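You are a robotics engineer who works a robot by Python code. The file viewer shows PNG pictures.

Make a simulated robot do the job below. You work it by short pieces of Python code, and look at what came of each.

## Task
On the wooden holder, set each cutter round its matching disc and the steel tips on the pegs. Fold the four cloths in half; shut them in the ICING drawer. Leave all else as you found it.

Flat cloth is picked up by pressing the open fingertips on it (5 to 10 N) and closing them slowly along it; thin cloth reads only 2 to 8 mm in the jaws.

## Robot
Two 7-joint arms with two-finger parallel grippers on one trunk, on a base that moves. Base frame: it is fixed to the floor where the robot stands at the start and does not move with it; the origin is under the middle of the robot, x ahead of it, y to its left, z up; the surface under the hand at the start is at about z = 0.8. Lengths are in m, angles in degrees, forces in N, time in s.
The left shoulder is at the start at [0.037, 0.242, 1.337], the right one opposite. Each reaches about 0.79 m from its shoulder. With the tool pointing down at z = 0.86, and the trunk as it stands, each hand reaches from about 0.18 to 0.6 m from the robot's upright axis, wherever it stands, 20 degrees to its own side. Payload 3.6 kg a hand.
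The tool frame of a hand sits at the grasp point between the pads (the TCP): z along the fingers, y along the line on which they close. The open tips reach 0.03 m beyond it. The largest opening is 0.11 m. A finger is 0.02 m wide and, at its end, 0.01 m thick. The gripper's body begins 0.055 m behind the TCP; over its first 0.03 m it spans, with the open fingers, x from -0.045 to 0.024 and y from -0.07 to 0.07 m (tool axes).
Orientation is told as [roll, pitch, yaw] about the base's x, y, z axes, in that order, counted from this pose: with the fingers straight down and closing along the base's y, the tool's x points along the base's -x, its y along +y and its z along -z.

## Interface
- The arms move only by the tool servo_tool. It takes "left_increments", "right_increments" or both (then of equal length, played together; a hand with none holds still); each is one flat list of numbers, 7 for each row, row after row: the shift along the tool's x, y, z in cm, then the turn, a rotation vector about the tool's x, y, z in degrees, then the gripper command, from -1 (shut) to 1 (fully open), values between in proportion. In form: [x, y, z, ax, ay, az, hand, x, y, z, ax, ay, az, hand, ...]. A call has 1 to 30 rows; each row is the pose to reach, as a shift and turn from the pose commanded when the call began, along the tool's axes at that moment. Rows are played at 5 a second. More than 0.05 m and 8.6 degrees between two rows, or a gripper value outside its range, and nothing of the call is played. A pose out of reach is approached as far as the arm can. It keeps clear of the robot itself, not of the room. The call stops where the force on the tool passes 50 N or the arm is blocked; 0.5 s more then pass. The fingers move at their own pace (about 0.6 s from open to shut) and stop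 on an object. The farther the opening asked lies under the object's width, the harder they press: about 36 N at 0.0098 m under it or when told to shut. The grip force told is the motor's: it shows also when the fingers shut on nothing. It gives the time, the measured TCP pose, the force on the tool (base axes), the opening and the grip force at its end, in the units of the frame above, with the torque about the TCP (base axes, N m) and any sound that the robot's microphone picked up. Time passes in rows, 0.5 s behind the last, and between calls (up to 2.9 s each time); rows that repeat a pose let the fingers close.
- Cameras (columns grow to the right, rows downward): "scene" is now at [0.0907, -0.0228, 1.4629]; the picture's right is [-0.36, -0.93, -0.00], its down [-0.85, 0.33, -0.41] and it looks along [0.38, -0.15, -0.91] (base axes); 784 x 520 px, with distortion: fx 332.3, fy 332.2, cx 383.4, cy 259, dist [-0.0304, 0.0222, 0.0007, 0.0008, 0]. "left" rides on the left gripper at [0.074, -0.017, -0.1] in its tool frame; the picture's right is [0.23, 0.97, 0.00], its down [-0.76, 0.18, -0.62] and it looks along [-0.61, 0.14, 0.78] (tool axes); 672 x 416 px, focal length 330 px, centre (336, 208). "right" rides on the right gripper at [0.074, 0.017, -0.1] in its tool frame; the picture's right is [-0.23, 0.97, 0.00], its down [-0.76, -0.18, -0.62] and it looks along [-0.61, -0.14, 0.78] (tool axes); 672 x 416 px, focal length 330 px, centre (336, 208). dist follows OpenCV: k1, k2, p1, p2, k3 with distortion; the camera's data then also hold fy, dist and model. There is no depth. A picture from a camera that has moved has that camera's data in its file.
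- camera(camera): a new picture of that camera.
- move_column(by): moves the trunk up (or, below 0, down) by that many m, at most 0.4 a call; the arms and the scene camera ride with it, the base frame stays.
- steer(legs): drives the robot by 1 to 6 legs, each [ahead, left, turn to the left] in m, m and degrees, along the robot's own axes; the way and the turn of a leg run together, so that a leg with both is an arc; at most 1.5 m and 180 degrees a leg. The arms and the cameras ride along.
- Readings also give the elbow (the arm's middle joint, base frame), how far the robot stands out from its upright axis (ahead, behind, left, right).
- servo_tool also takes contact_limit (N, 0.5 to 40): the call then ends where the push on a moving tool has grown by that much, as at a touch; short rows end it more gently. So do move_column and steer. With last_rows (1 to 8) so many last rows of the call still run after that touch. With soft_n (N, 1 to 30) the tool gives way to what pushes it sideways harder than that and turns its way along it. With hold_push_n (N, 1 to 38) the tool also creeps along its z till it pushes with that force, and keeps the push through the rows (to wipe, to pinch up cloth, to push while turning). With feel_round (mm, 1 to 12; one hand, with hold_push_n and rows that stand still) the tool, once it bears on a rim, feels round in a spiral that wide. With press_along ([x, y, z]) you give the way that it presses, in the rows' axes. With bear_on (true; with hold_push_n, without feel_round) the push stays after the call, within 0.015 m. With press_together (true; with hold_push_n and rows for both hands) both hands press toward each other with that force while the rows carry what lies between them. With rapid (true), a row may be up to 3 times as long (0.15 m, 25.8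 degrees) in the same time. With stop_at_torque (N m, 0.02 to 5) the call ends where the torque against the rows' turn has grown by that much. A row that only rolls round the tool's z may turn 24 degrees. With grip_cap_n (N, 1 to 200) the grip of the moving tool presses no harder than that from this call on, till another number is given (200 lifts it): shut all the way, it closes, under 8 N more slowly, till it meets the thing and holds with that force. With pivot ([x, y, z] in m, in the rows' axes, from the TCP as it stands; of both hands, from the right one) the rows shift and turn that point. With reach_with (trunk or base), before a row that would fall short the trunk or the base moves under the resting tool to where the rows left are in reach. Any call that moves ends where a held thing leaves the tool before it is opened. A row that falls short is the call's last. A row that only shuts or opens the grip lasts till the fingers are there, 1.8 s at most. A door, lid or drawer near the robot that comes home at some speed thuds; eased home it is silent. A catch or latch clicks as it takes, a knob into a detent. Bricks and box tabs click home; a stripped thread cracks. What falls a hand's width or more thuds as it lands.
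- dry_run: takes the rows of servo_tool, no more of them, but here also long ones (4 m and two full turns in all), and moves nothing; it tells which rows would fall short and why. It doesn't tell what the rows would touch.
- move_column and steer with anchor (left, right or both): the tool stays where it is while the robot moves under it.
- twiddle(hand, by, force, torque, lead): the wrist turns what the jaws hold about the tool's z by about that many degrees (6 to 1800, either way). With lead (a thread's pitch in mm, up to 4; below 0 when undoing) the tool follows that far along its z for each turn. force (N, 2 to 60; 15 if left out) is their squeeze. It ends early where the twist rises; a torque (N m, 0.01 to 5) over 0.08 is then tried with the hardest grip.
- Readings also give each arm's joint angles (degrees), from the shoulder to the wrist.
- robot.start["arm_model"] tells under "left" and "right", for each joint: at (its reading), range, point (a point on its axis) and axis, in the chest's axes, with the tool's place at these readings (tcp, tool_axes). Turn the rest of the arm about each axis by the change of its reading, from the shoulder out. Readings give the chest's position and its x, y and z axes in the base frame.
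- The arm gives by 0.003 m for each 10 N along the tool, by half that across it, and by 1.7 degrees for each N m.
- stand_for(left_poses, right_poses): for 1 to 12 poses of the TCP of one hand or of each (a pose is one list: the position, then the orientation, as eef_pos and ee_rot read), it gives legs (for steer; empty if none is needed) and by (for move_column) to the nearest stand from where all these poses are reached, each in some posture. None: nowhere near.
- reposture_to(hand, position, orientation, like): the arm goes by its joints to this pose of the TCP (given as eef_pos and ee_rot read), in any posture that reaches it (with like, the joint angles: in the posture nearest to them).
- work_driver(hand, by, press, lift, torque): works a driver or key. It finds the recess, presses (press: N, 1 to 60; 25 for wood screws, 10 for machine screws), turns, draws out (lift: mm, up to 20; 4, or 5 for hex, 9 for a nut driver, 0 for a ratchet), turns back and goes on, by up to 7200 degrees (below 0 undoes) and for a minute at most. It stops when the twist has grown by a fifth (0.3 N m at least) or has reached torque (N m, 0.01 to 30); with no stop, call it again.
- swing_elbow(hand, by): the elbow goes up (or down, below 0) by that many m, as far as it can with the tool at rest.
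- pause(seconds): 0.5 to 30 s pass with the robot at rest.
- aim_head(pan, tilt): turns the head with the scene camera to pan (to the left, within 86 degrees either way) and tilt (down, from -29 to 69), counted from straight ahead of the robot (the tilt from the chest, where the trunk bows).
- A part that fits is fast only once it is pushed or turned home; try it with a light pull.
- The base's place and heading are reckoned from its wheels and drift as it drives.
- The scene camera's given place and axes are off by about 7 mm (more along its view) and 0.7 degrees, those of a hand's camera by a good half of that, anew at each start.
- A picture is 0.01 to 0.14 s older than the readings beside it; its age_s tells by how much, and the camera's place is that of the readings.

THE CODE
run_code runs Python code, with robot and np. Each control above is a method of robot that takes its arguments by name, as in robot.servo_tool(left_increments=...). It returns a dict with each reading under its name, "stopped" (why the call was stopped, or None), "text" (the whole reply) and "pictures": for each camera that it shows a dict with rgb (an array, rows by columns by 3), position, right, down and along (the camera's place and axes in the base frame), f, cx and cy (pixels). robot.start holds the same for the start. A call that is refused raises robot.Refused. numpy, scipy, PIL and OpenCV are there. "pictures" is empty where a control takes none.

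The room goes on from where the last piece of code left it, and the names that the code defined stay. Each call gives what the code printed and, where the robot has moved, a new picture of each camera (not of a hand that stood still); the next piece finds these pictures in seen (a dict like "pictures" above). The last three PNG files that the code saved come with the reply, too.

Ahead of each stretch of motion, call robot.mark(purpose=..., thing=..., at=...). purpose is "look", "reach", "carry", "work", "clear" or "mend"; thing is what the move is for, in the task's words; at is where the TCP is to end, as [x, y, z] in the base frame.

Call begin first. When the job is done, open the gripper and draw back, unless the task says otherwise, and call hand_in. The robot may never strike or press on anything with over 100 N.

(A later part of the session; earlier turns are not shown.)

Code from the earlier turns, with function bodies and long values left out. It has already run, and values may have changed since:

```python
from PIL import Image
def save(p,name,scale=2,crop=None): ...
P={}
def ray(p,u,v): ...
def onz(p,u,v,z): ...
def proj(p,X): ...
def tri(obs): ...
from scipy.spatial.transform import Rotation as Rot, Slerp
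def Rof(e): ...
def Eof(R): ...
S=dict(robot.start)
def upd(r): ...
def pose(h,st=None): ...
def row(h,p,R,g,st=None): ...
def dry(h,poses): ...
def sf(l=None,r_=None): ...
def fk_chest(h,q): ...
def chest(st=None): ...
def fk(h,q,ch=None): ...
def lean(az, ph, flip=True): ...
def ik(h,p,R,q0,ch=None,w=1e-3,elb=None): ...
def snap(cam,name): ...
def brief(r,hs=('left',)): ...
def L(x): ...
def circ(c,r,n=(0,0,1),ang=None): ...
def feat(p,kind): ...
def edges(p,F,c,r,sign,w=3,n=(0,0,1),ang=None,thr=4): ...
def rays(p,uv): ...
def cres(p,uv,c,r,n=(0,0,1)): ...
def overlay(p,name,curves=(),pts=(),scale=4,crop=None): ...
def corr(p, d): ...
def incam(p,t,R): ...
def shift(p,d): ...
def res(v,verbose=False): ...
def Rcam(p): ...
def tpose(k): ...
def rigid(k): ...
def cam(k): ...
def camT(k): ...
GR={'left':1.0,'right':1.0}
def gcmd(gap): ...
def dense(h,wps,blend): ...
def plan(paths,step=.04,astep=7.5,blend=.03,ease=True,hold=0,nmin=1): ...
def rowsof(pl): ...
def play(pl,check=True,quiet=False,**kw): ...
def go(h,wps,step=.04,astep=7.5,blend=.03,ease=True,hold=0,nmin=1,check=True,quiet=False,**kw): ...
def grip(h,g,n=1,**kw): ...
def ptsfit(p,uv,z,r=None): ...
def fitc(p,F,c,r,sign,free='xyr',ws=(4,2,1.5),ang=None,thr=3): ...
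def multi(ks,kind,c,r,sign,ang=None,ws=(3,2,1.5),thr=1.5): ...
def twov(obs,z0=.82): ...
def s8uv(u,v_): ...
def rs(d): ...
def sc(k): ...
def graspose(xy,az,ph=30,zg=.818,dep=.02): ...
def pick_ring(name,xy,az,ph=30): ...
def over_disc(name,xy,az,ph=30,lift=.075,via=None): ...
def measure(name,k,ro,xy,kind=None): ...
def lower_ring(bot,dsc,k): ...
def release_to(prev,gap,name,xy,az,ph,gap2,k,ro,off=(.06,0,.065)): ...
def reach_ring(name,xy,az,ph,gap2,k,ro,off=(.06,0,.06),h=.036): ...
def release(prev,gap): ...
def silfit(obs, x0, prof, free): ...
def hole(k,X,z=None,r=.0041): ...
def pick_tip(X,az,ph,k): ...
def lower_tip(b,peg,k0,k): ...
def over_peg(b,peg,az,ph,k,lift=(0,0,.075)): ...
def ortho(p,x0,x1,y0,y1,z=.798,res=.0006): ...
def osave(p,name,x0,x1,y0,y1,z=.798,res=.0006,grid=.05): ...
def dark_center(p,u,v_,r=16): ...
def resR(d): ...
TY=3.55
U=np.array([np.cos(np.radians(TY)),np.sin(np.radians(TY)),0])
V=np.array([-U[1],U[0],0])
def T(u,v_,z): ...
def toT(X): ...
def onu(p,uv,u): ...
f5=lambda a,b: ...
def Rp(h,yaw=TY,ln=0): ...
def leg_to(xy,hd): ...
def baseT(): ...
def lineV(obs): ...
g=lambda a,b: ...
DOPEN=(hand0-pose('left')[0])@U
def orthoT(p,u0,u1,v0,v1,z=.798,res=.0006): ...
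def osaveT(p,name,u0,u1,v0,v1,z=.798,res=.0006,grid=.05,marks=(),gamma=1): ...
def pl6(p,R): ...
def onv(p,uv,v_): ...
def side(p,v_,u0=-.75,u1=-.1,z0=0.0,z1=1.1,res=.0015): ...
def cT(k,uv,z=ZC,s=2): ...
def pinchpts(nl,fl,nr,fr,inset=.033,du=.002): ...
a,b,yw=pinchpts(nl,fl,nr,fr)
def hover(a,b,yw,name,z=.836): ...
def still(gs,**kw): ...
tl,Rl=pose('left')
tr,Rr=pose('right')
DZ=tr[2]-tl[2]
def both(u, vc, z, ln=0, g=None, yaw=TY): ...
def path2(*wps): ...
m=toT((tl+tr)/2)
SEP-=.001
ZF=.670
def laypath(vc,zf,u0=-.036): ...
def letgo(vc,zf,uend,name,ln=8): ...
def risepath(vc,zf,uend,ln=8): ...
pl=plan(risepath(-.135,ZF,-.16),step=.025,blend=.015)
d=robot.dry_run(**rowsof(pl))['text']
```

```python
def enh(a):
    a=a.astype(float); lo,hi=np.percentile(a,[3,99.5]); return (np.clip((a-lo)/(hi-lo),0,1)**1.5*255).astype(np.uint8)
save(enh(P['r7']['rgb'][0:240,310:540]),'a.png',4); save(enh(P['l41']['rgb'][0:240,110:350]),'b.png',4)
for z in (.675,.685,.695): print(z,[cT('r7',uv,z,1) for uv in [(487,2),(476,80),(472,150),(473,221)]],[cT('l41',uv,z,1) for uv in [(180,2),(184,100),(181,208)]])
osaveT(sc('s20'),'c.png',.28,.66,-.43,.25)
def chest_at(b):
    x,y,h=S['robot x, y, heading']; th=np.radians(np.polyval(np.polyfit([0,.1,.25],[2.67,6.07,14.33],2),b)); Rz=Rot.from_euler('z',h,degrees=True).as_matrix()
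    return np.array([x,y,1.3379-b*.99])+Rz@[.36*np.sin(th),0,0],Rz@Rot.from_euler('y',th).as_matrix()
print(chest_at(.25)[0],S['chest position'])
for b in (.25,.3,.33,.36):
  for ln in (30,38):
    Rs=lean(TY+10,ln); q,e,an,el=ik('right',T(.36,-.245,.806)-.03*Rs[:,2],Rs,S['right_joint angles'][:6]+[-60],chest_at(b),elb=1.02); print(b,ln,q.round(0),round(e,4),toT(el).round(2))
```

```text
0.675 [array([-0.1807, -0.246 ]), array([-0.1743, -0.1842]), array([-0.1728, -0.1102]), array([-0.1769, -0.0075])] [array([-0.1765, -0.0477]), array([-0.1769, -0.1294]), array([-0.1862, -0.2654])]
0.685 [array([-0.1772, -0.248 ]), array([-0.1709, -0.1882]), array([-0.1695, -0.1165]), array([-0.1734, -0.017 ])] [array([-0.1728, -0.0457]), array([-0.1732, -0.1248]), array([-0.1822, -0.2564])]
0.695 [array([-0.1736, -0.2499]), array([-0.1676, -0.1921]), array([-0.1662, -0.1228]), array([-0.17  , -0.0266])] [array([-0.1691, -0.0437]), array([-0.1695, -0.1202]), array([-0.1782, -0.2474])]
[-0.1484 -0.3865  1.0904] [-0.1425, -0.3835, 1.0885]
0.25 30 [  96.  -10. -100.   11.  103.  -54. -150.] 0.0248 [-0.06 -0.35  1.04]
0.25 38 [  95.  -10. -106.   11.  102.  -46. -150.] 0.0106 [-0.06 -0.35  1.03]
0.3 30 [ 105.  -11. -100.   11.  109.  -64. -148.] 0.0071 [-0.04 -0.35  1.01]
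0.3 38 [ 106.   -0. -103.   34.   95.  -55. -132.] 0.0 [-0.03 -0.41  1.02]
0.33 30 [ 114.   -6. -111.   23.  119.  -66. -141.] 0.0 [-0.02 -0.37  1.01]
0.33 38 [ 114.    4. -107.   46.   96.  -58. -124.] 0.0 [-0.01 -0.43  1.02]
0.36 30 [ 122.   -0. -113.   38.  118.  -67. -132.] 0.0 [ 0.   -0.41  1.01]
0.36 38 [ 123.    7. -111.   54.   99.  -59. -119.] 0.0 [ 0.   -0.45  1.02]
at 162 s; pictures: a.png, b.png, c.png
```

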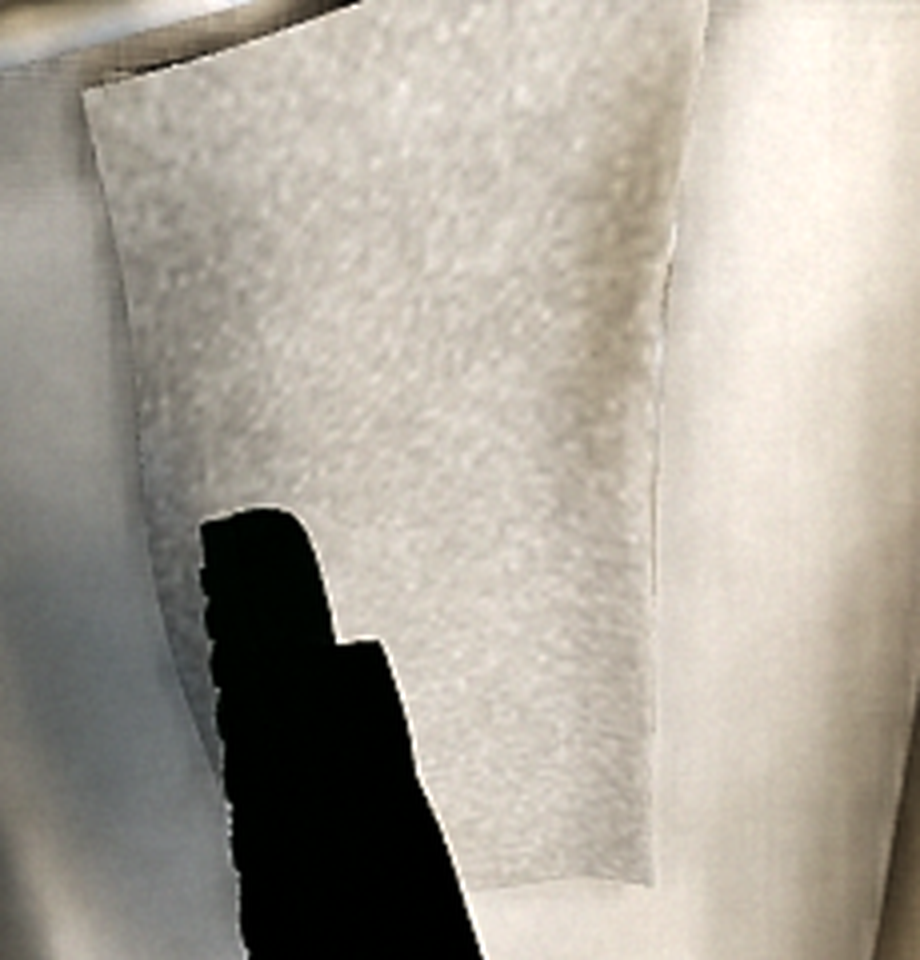

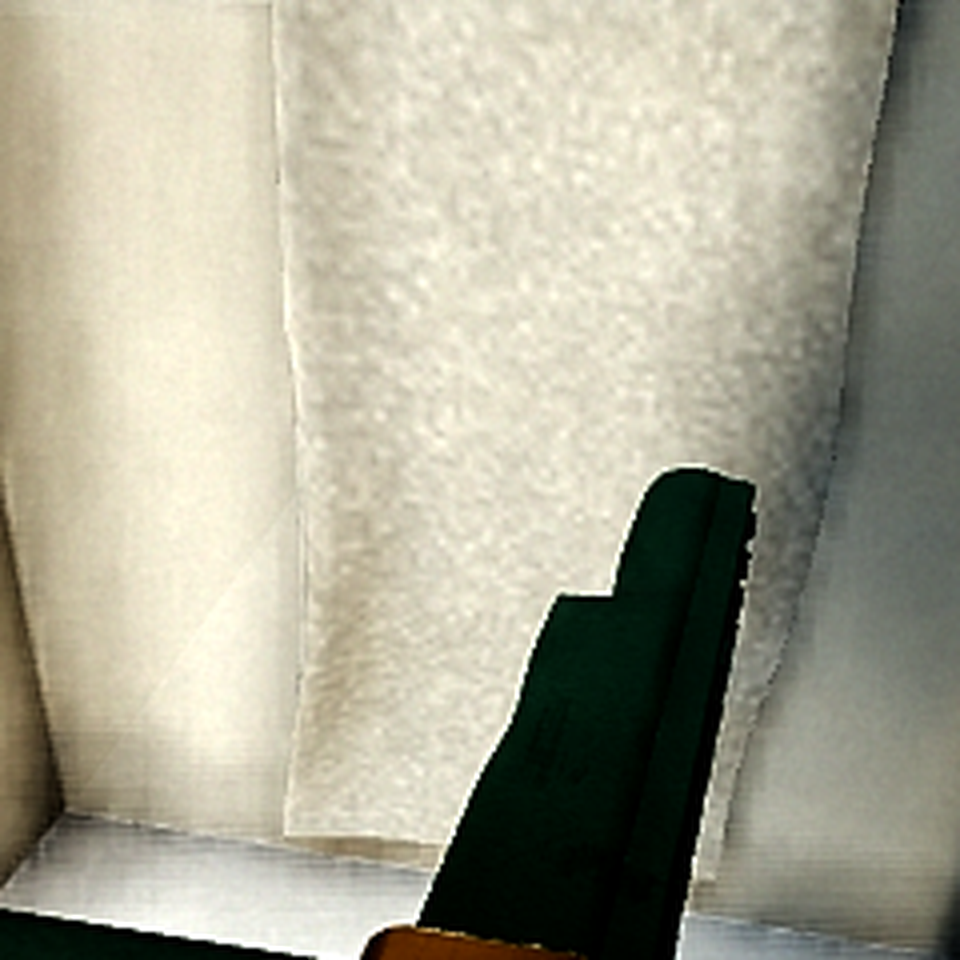

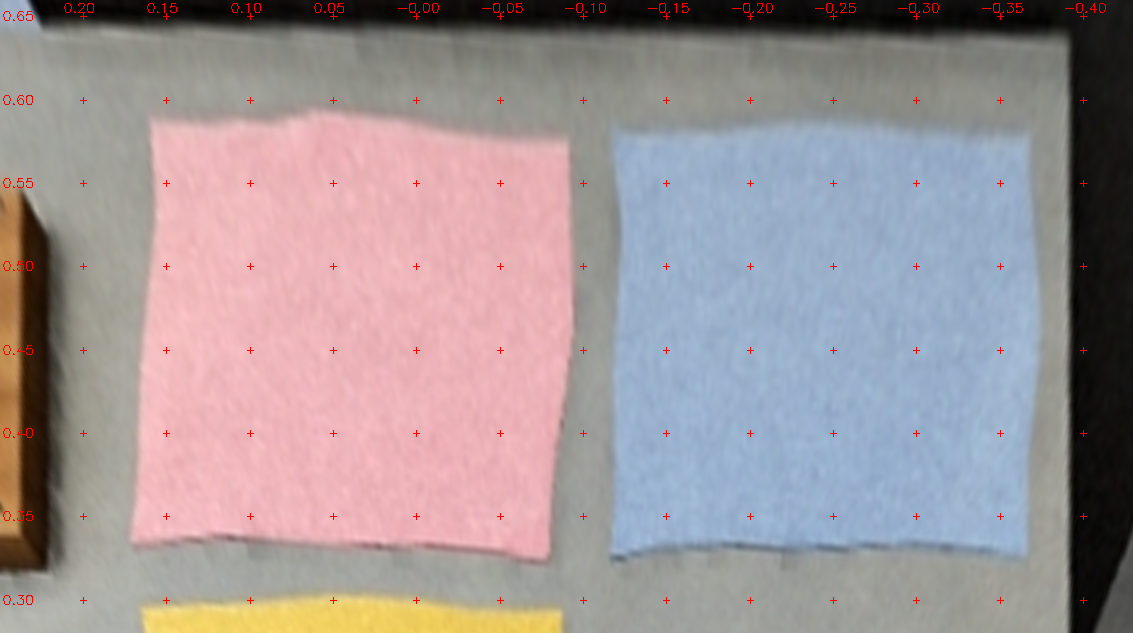

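```python
Rs=lean(TY+4,38)
tipc=T(.362,-.243,.8075); ps=tipc-.03*Rs[:,2]
pl=plan({'right':[(T(.19,-.25,.95),Rs,1.0)]}); d=robot.dry_run(**rowsof(pl))['text']; print(len(pl['right']),d)
if 'every' in d:
    robot.mark(purpose='reach',thing='blue cloth',at=L(ps))
    play(pl,quiet=True)
    brief(robot.move_column(by=-0.08,anchor='left'),('left','right')); print(S['chest position'],S['chest axes'][0])
    pl=plan({'right':[(ps+[-.02,0,.035],Rs),(ps+[0,0,.007],Rs)]},step=.03,blend=.015); d=robot.dry_run(**rowsof(pl))['text']; print(d)
    if 'every' in d: play(pl); snap('right','r8'); osaveT(cam('r8'),'a.png',.25,.6,-.43,-.05,z=.8025,marks=[toT(tipc)[:2]])
```

```text
15 every row is in reach
t=167.4 stopped=the arm was blocked (no touch is felt); the commanded pose is now the measured one
 left pos [0.1713, -0.223, 0.8904] rot [0.0, 0.2, -86.0] F [0.0, 0.4, -0.2] T [-0.07, -0.01, 0.0] gap 0.0281 gf 0.0
   q [113.5, 41.0, -79.4, 131.7, 142.7, -121.3, 43.7] elbow [0.132, 0.0599, 1.0372]
 right pos [0.4229, -0.406, 0.8778] rot [0.1, 38.1, -172.6] F [0.7, 2.4, 1.3] T [-0.27, 0.18, -0.19] gap 0.1083 gf 0.1
   q [97.4, 21.2, -72.1, 99.2, 80.6, -110.5, -78.0] elbow [0.223, -0.689, 0.9592]
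  the trunk leant on something, up to 29 N | stops so far: 1 | stopped: the arm was blocked (no touch is felt); the commanded pose is now the measured one
[-0.1116, -0.3814, 1.0197] [0.9402, 0.0599, -0.3353]
every row is in reach
t=169.5 stopped=None
 right pos [0.5753, -0.3909, 0.8387] rot [0.0, 37.9, -172.6] F [0.6, 2.4, 1.6] T [-0.26, 0.18, -0.17] gap 0.1083 gf 0.0
   q [99.4, 1.2, -69.2, 43.4, 66.9, -77.5, -118.9] elbow [0.2291, -0.5812, 0.9691]
  right joints allow a turn about the tool's z of: [320.0, -50.0] | stops so far: 1
at 169 s; pictures: scene, right, a.png
```

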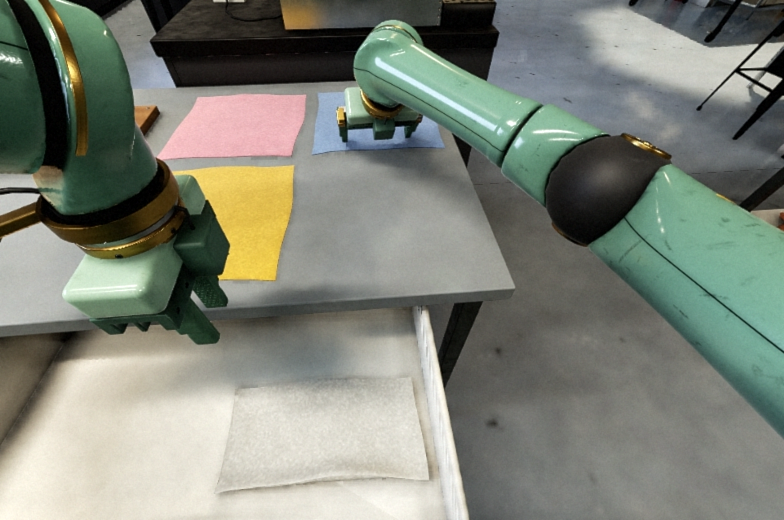

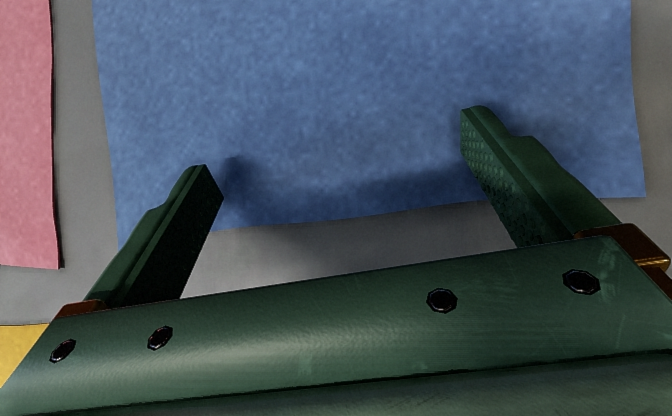

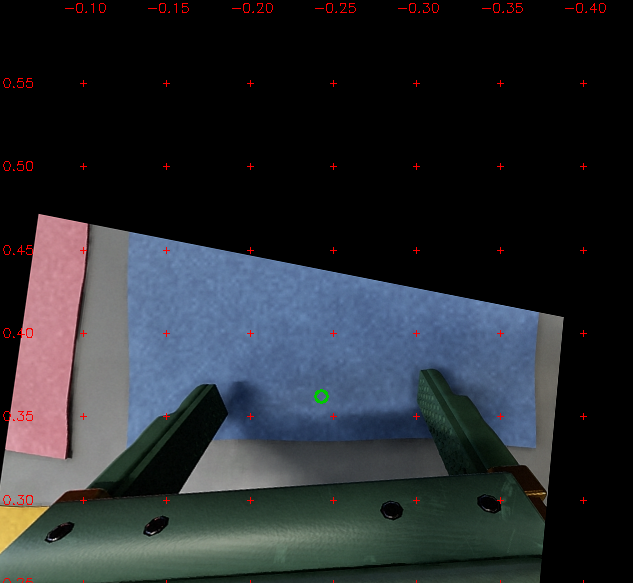

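```python
snap('scene','s22')
osaveT(sc('s22'),'a.png',-.25,.02,-.3,.03,z=.68,res=.0004,gamma=2)
print(S['text'])
print('table corner',toT(onz(sc('s22'),514,289,.798)),toT(onz(sc('s21'),490.5,294.5,.798)))
print(robot.dry_run(**rowsof(plan({'right':[(ps,Rs),(ps-.28*U,Rs)]})))['text'])
```

```text
clock: 169.5
left_eef_pos: [0.1711, -0.223, 0.8903]
left_ee_rot: [0.0, 0.2, -86.0]
left_force: [0.0, 0.4, 0.0]
left_torque: [-0.06, -0.01, 0.0]
left_finger_gap: 0.0281
left_gripper_force: 0.0
left_joint angles: [113.5, 41.0, -79.4, 131.7, 142.6, -121.3, 43.7]
left_elbow: [0.132, 0.06, 1.0361]
right_eef_pos: [0.5753, -0.3909, 0.8387]
right_ee_rot: [0.0, 37.9, -172.6]
right_force: [0.6, 2.4, 1.6]
right_torque: [-0.26, 0.18, -0.17]
right_finger_gap: 0.1083
right_gripper_force: 0.0
right_joint angles: [99.4, 1.2, -69.2, 43.4, 66.9, -77.5, -118.9]
right_elbow: [0.2291, -0.5812, 0.9691]
right joints allow a turn about the tool's z of: [320.0, -50.0]
trunk travel left (down, up): [-0.132, 0.631]
robot x, y, heading: [-0.2373, -0.3924, 3.7]
stands out: [0.84, 0.31, 0.49, 0.3]
chest position: [-0.1119, -0.3814, 1.0198]
chest axes: [[0.9403, 0.0599, -0.3349], [-0.0636, 0.998, -0.0001], [0.3342, 0.0214, 0.9422]]
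head pan, tilt: [-5.1, 50.1]
stops so far: 1
table corner [ 0.0007 -0.388   0.798 ] [ 0.0009 -0.3876  0.798 ]
every row is in reach
at 169 s; pictures: scene, a.png
```

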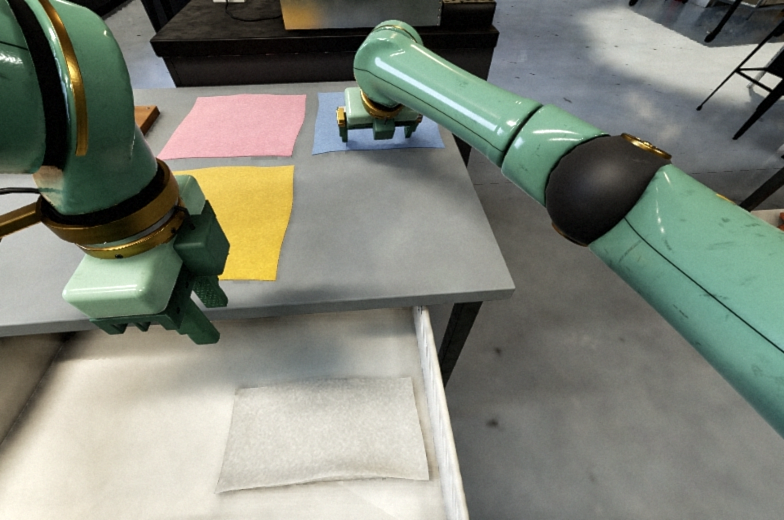

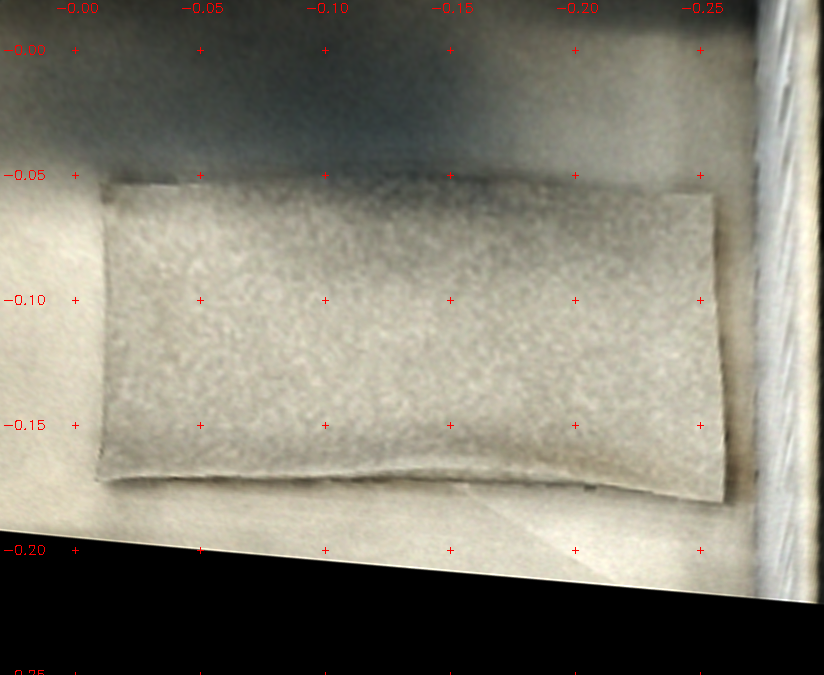

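```python
robot.mark(purpose='mend',thing='clear the trunk from the drawer',at=L(pose('right')[0]))
brief(robot.move_column(by=0.02,anchor='both'),('right',)); print(S['chest position'])
DOPEN-=.003
bu,bv=toT(np.array(S['chest position']))[0]-.36*np.sin(np.arcsin(-S['chest axes'][0][2])),toT(np.array(S['chest position']))[1]; print(bu,bv)
snap('left','l42')
Image.fromarray(np.hstack([side(cam(k),bv,-.55,-.1,.45,1.0,.001) for k in('l39','l41','l42')])).save('a.png')
q=dict(P['l39']); q['rgb']=(255*(q['rgb']/255.)**.5).astype(np.uint8); save(q,'b.png',4,(0,0,170,240))
```

```text
t=170.6 stopped=None
 right pos [0.5749, -0.3904, 0.838] rot [0.0, 37.9, -172.7] F [0.7, 2.4, 1.6] T [-0.26, 0.2, -0.19] gap 0.1083 gf 0.1
   q [97.5, -1.6, -70.6, 36.3, 66.1, -71.9, -123.1] elbow [0.2179, -0.5661, 0.9859]
  stops so far: 1
[-0.1203, -0.3819, 1.0388]
-0.4616217458725267 -0.1926164752342689
at 171 s; pictures: scene, a.png, b.png
```

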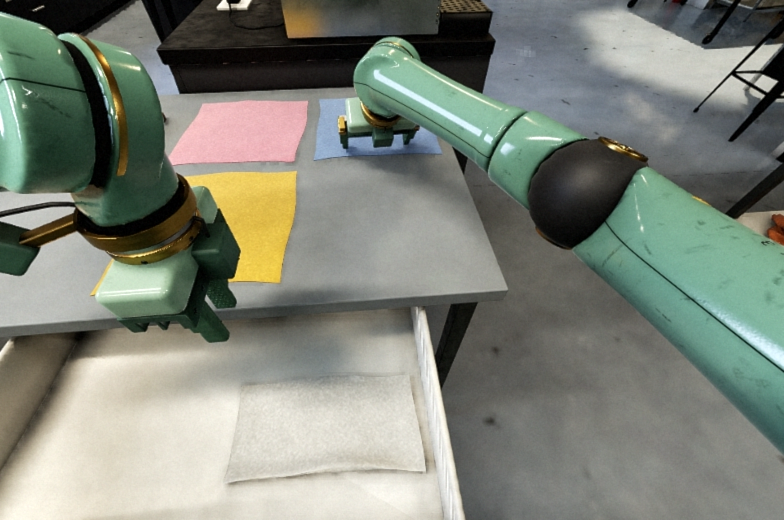

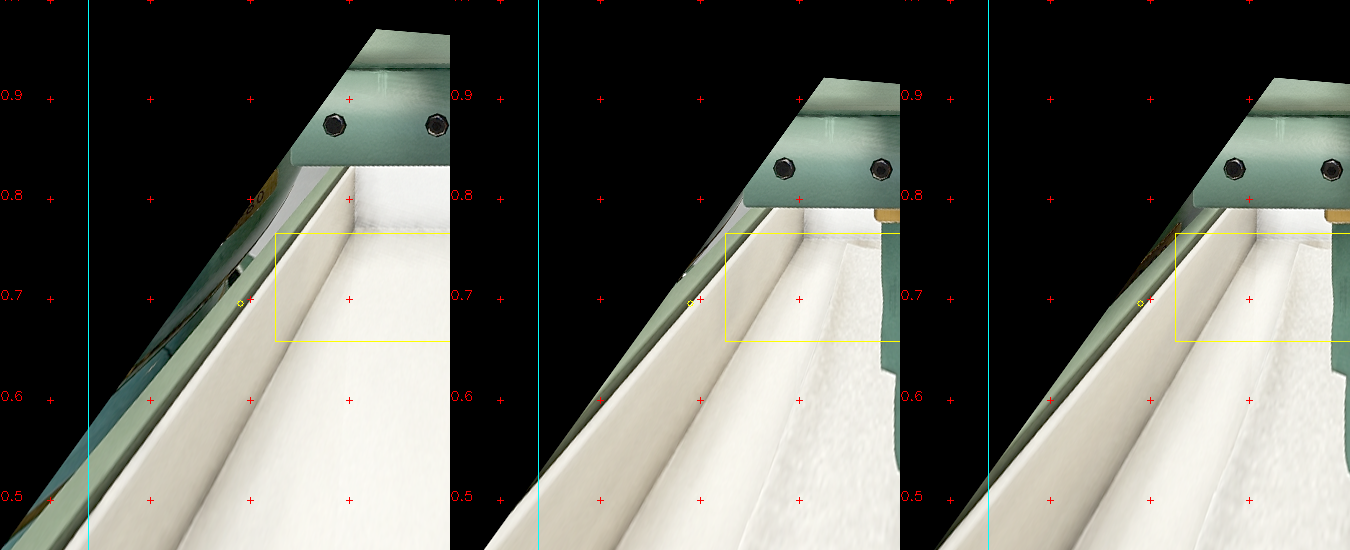

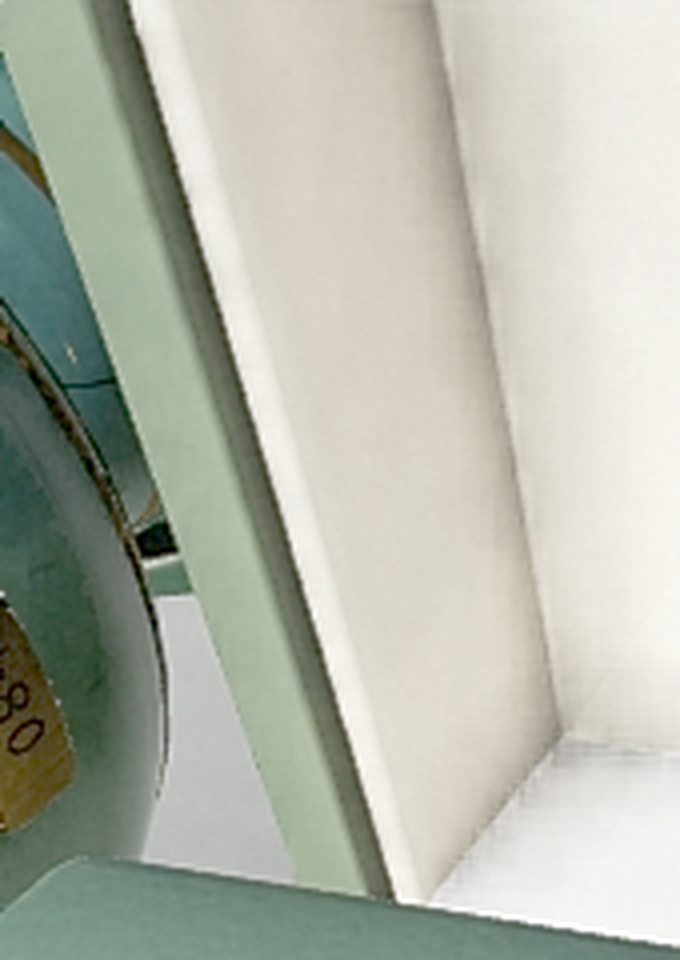

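```python
def slide(h,d,name,f=5.5,n=18):
    t,R=pose(h); robot.mark(purpose='work',thing=name,at=L(t+d))
    s_=np.linspace(0,1,n+1)[1:]; s_=np.clip(s_-np.sin(2*np.pi*s_)/(2*np.pi)*.7,0,1)
    wp=[(t,R,GR[h])]*5+[(t+d*x,R,GR[h]) for x in s_]
    return play({h:wp},hold_push_n=f,press_along=L(R.T@[0,0,-1.]))
r=slide('right',-.288*U,'blue cloth')
snap('scene','s23'); snap('right','r9'); osaveT(sc('s23'),'a.png',-.03,.62,-.43,.2)
```

```text
t=175.7 stopped=None
 right pos [0.2884, -0.4098, 0.8321] rot [0.4, 38.7, -171.8] F [4.0, 3.4, 7.1] T [-0.53, -0.01, 0.01] gap 0.1081 gf 0.0
   q [86.9, 24.9, -80.1, 125.4, 79.7, -126.1, -50.6] elbow [0.196, -0.7099, 0.9309]
  right joints allow a turn about the tool's z of: [280.0, -120.0] | stops so far: 1
at 176 s; pictures: scene, right, a.png
```

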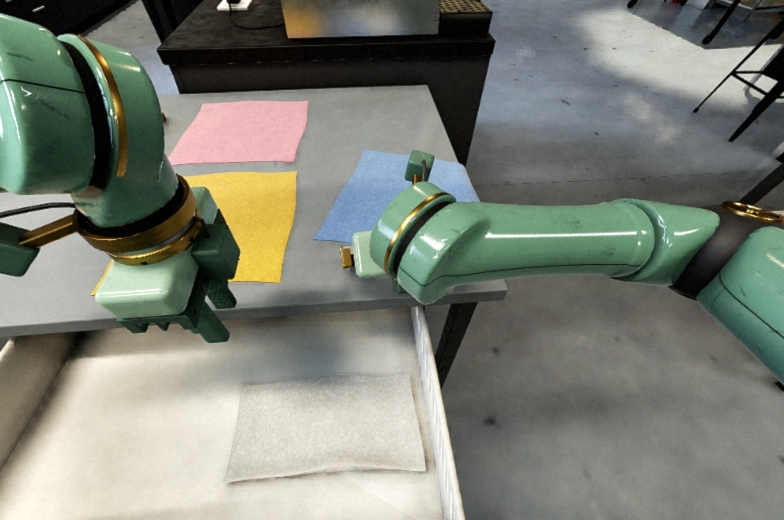

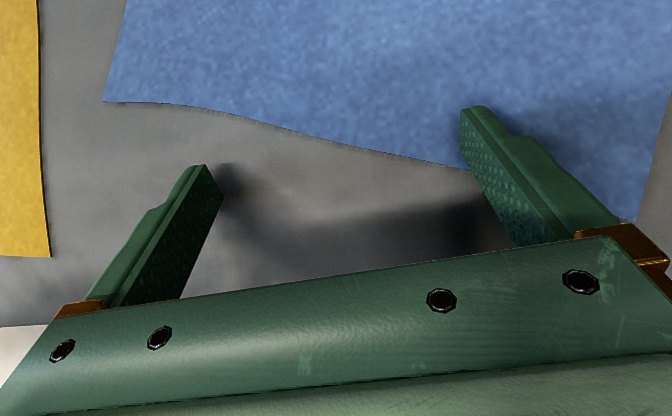

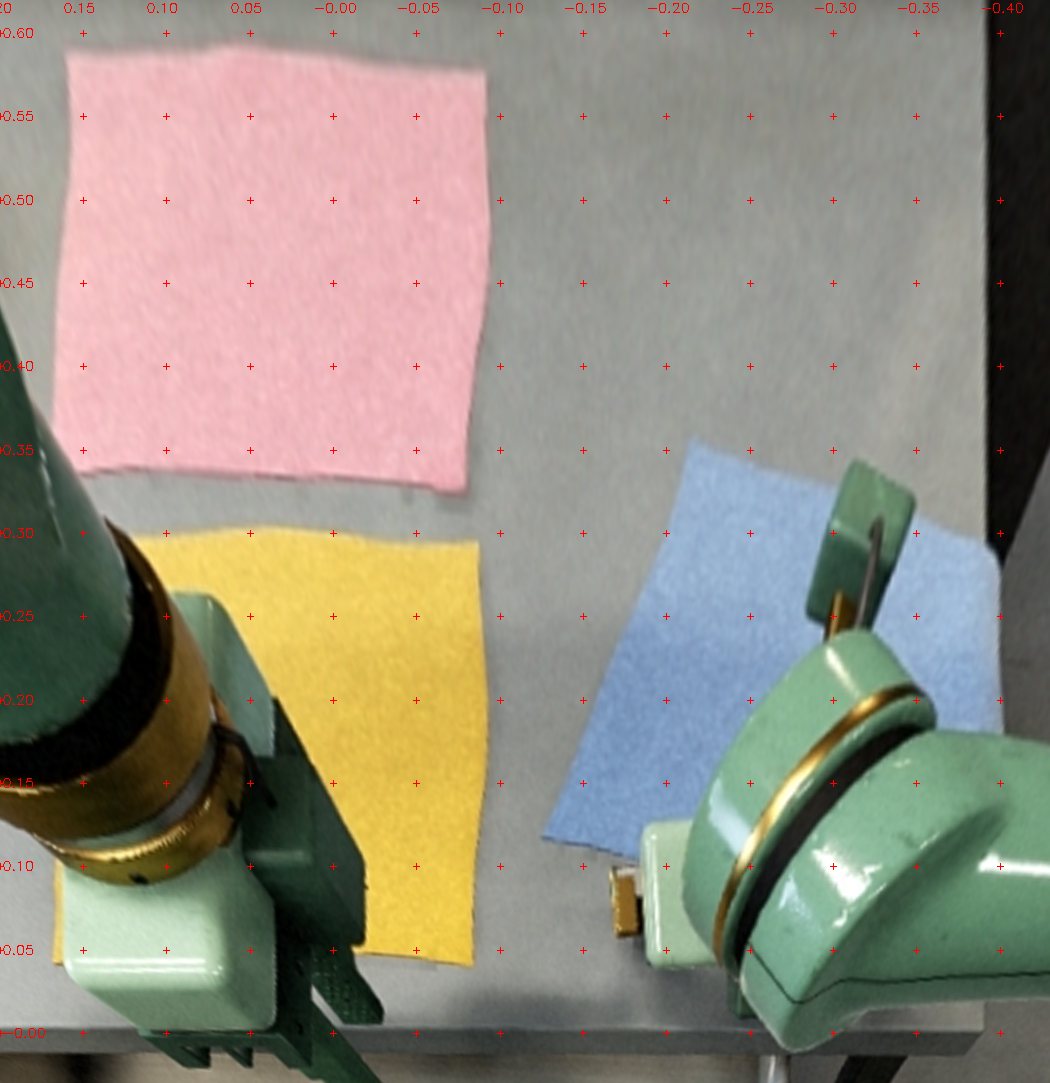

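```python
robot.mark(purpose='clear',thing='blue cloth',at=L(pose('right')[0]+[0,0,.05]))
brief(robot.move_column(by=0.05,anchor='left'),('right',)); print(S['chest position'])
tl,Rl=pose('left'); tr,Rr=pose('right')
wpL=[(T(0.0,-.07,.89),Rp('left',TY-5)),(T(.135,-.165,.875),Rp('left',TY-21),gcmd(.014))]
wpR=[(T(.07,-.32,.895),Rot.from_euler('z',-40,degrees=True).as_matrix()@lean(TY+4,20)),(T(.09,-.39,.90),Rp('right',TY-5),gcmd(.05))]
pl=plan({'left':wpL,'right':wpR}); d=robot.dry_run(**rowsof(pl))['text']; print(len(pl['left']),d)
print(min(np.linalg.norm(a_[0]-b_[0]) for a_,b_ in zip(pl['left'],pl['right'])))
if 'every' in d:
    robot.mark(purpose='mend',thing='blue cloth',at=L(T(.141,-.171,.83)))
    play(pl); snap('left','l43'); snap('right','r10'); snap('scene','s24')
    a_=orthoT(cam('l43'),-.02,.4,-.48,-.05,.8); osaveT(cam('l43'),'a.png',-.02,.4,-.48,-.05,.8); osaveT(cam('r10'),'b.png',-.02,.4,-.48,-.05,.8025)
```

```text
t=177.2 stopped=None
 right pos [0.2875, -0.4097, 0.8803] rot [0.0, 38.2, -172.4] F [0.4, 2.3, 1.5] T [-0.25, 0.15, -0.19] gap 0.1083 gf 0.1
   q [93.6, 25.8, -89.7, 121.1, 77.6, -111.9, -53.3] elbow [0.1861, -0.714, 1.029]
  stops so far: 1
[-0.1426, -0.3833, 1.0889]
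16 every row is in reach
0.22346056147321075
t=181.3 stopped=None
 left pos [0.3616, -0.3238, 0.8762] rot [-0.1, -0.1, -107.4] F [-0.3, 0.3, 0.3] T [-0.06, -0.06, 0.01] gap 0.0131 gf 0.0
   q [92.3, 6.7, -72.2, 66.9, 115.7, -124.2, -10.9] elbow [0.1679, -0.1121, 1.026]
 right pos [0.331, -0.5519, 0.9002] rot [0.1, 0.0, 88.5] F [0.1, 0.6, -0.3] T [-0.07, 0.01, 0.0] gap 0.0498 gf 0.1
   q [107.3, 40.1, -92.7, 96.1, 126.7, -108.1, 5.7] elbow [0.16, -0.785, 1.0951]
  left joints allow a turn about the tool's z of: [170.0, -220.0] | right joints allow a turn about the tool's z of: [190.0, -210.0] | stops so far: 1
at 181 s; pictures: scene, right, left, a.png, b.png
```

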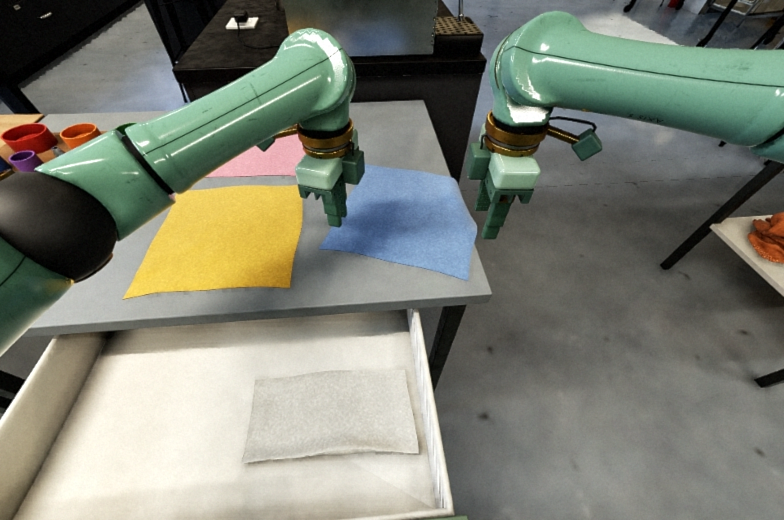

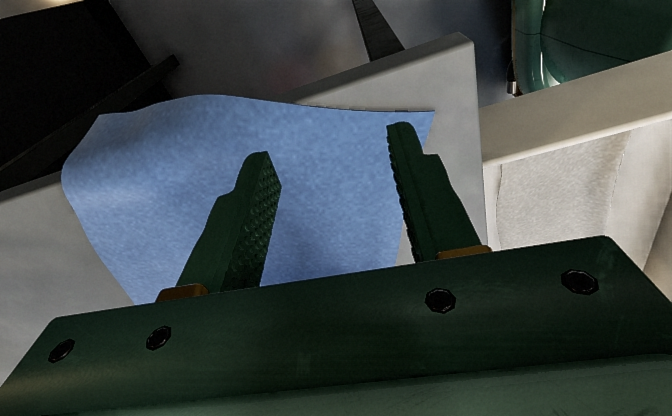

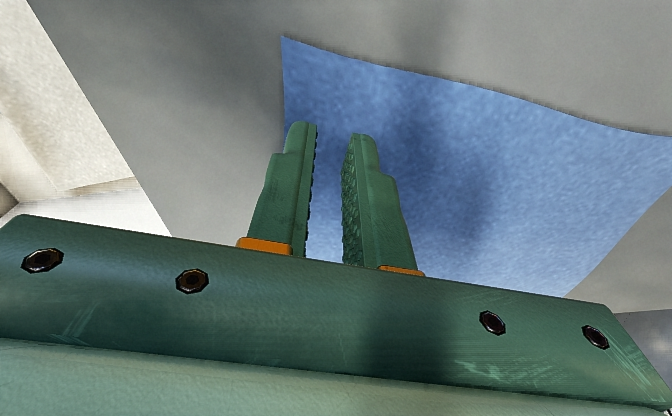

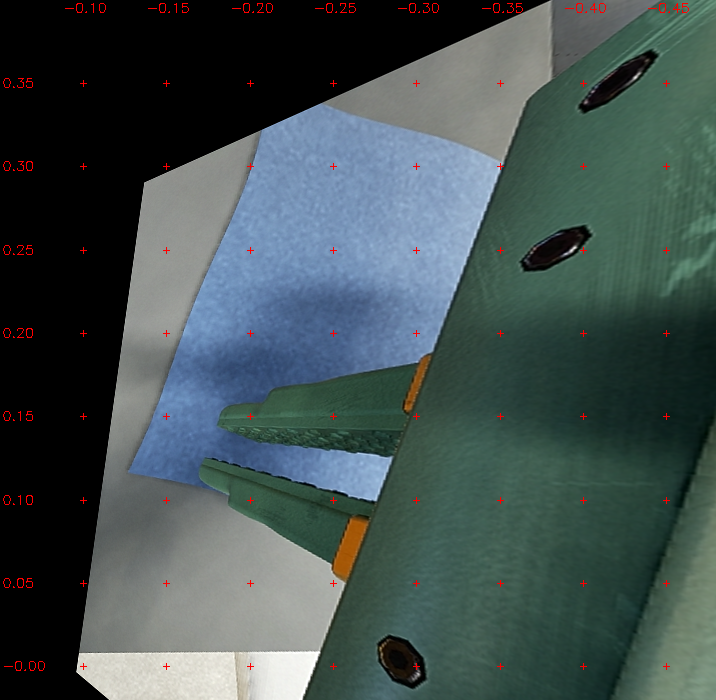

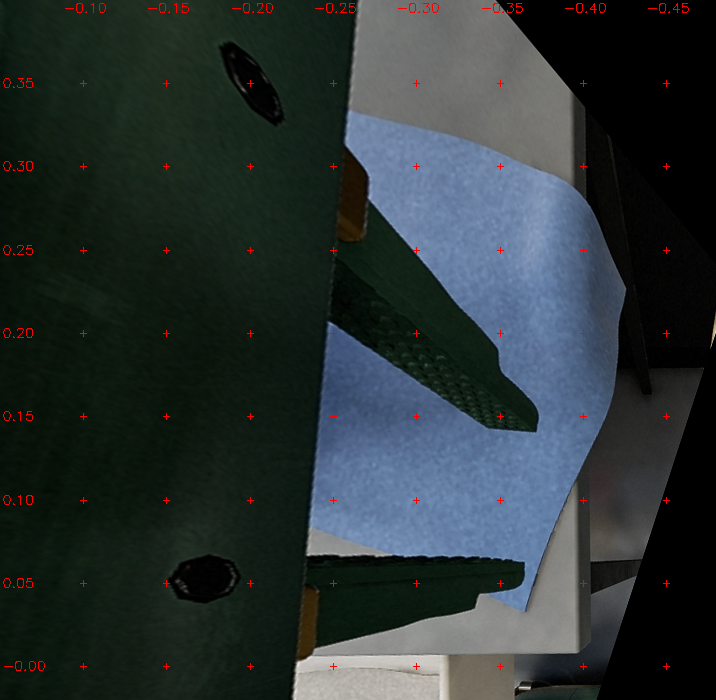

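```python
robot.mark(purpose='mend',thing='blue cloth',at=L(T(.073,-.146,.83)))
go('left',[(T(.141,-.169,.836),Rp('left',TY-21))],step=.025,quiet=True)
t,R=pose('left'); s_=np.linspace(0,1,9)[1:]; s_=s_-np.sin(2*np.pi*s_)/(2*np.pi)*.6
wp=[(t,R,GR['left'])]*4+[(t+x*(-.066*U+.025*V),Rot.from_euler('z',16*x,degrees=True).as_matrix()@R,GR['left']) for x in s_]
play({'left':wp},hold_push_n=4)
snap('scene','s25'); snap('right','r11'); snap('left','l44'); osaveT(sc('s25'),'a.png',-.03,.4,-.45,.0)
```

```text
t=185.3 stopped=None
 left pos [0.3018, -0.3075, 0.8296] rot [0.5, 0.3, -91.4] F [2.8, -0.4, 3.9] T [-0.07, -0.09, 0.0] gap 0.0131 gf 0.1
   q [87.1, 16.6, -77.9, 87.6, 112.4, -118.4, 13.3] elbow [0.151, -0.0609, 0.9981]
  left joints allow a turn about the tool's z of: [200.0, -200.0] | stops so far: 1
at 185 s; pictures: scene, left, a.png
```

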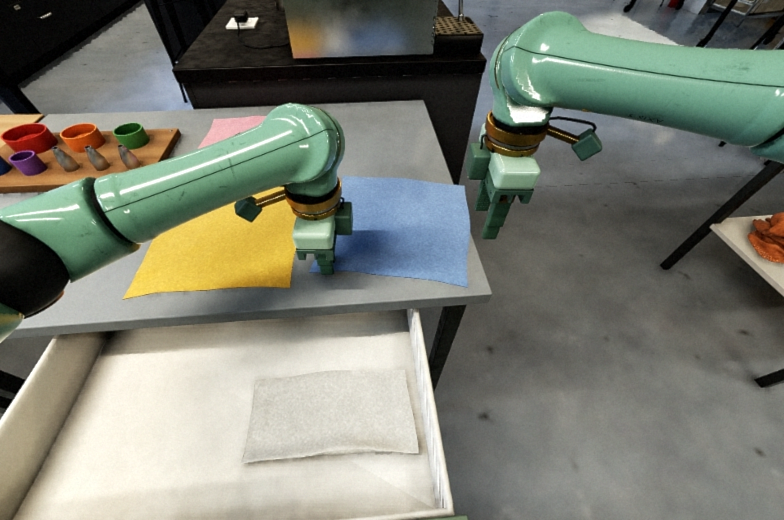

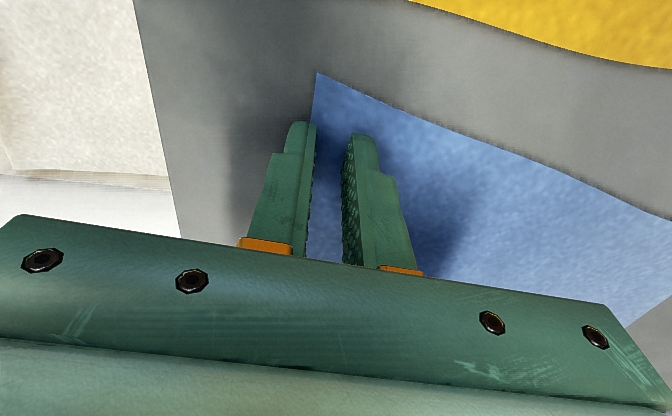

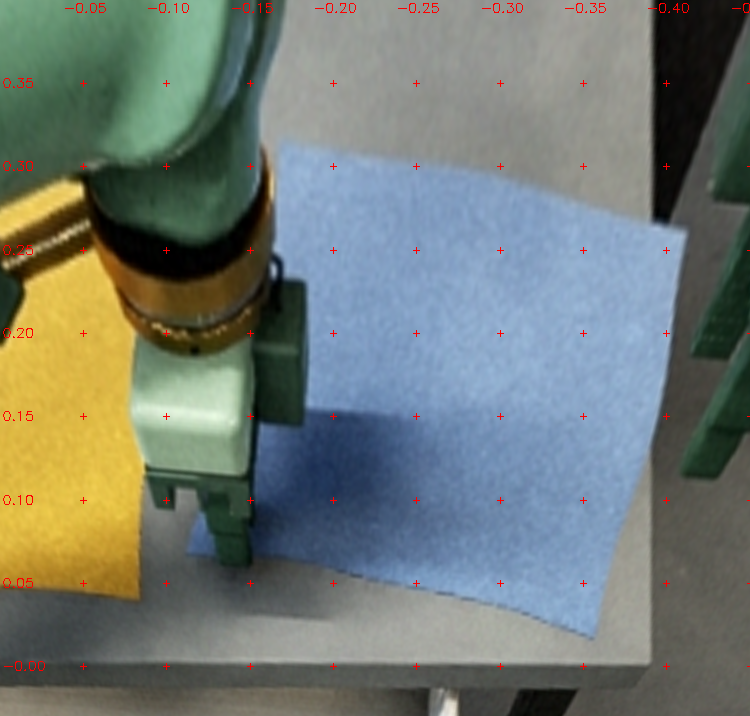

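```python
nl,fl,nr,fr=map(np.array,[(.068,-.112),(.314,-.168),(.016,-.356),(.262,-.412)])
a,b,yw=pinchpts(nl,fl,nr,fr); print(a,b,yw)
tl,Rl=pose('left'); tr,Rr=pose('right')
robot.mark(purpose='reach',thing='blue cloth',at=L(T(*a,.83)))
wpL=[(tl+[0,0,.035],Rl),(T(a[0]-.02,a[1],.88),Rp('left',yw),gcmd(.05))]
wpR=[(tr,Rr),(T(b[0]-.01,b[1]-.005,.88),Rp('right',yw))]
play(plan({'left':wpL,'right':wpR},step=.03,blend=.02))
snap('left','l45'); snap('right','r12'); save(P['l45'],'a.png',2); save(P['r12'],'b.png',2)
```

```text
[ 0.1861 -0.1727] [ 0.1478 -0.3521] -8.48059609653787
t=187.1 stopped=None
 left pos [0.3927, -0.3294, 0.8782] rot [-0.3, -0.2, -98.4] F [-0.2, 0.2, -0.3] T [-0.05, -0.03, 0.01] gap 0.0502 gf 0.1
   q [94.5, 0.7, -71.8, 52.4, 112.8, -121.2, -11.6] elbow [0.1712, -0.145, 1.0389]
 right pos [0.3765, -0.5159, 0.8798] rot [0.1, 0.2, 81.4] F [0.1, 0.3, -0.2] T [-0.01, 0.01, -0.01] gap 0.0498 gf 0.1
   q [104.7, 29.4, -92.9, 80.3, 124.2, -106.0, 6.7] elbow [0.1852, -0.7331, 1.084]
  left joints allow a turn about the tool's z of: [160.0, -210.0] | right joints allow a turn about the tool's z of: [190.0, -200.0] | stops so far: 1
at 187 s; pictures: scene, right, left, a.png, b.png
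```

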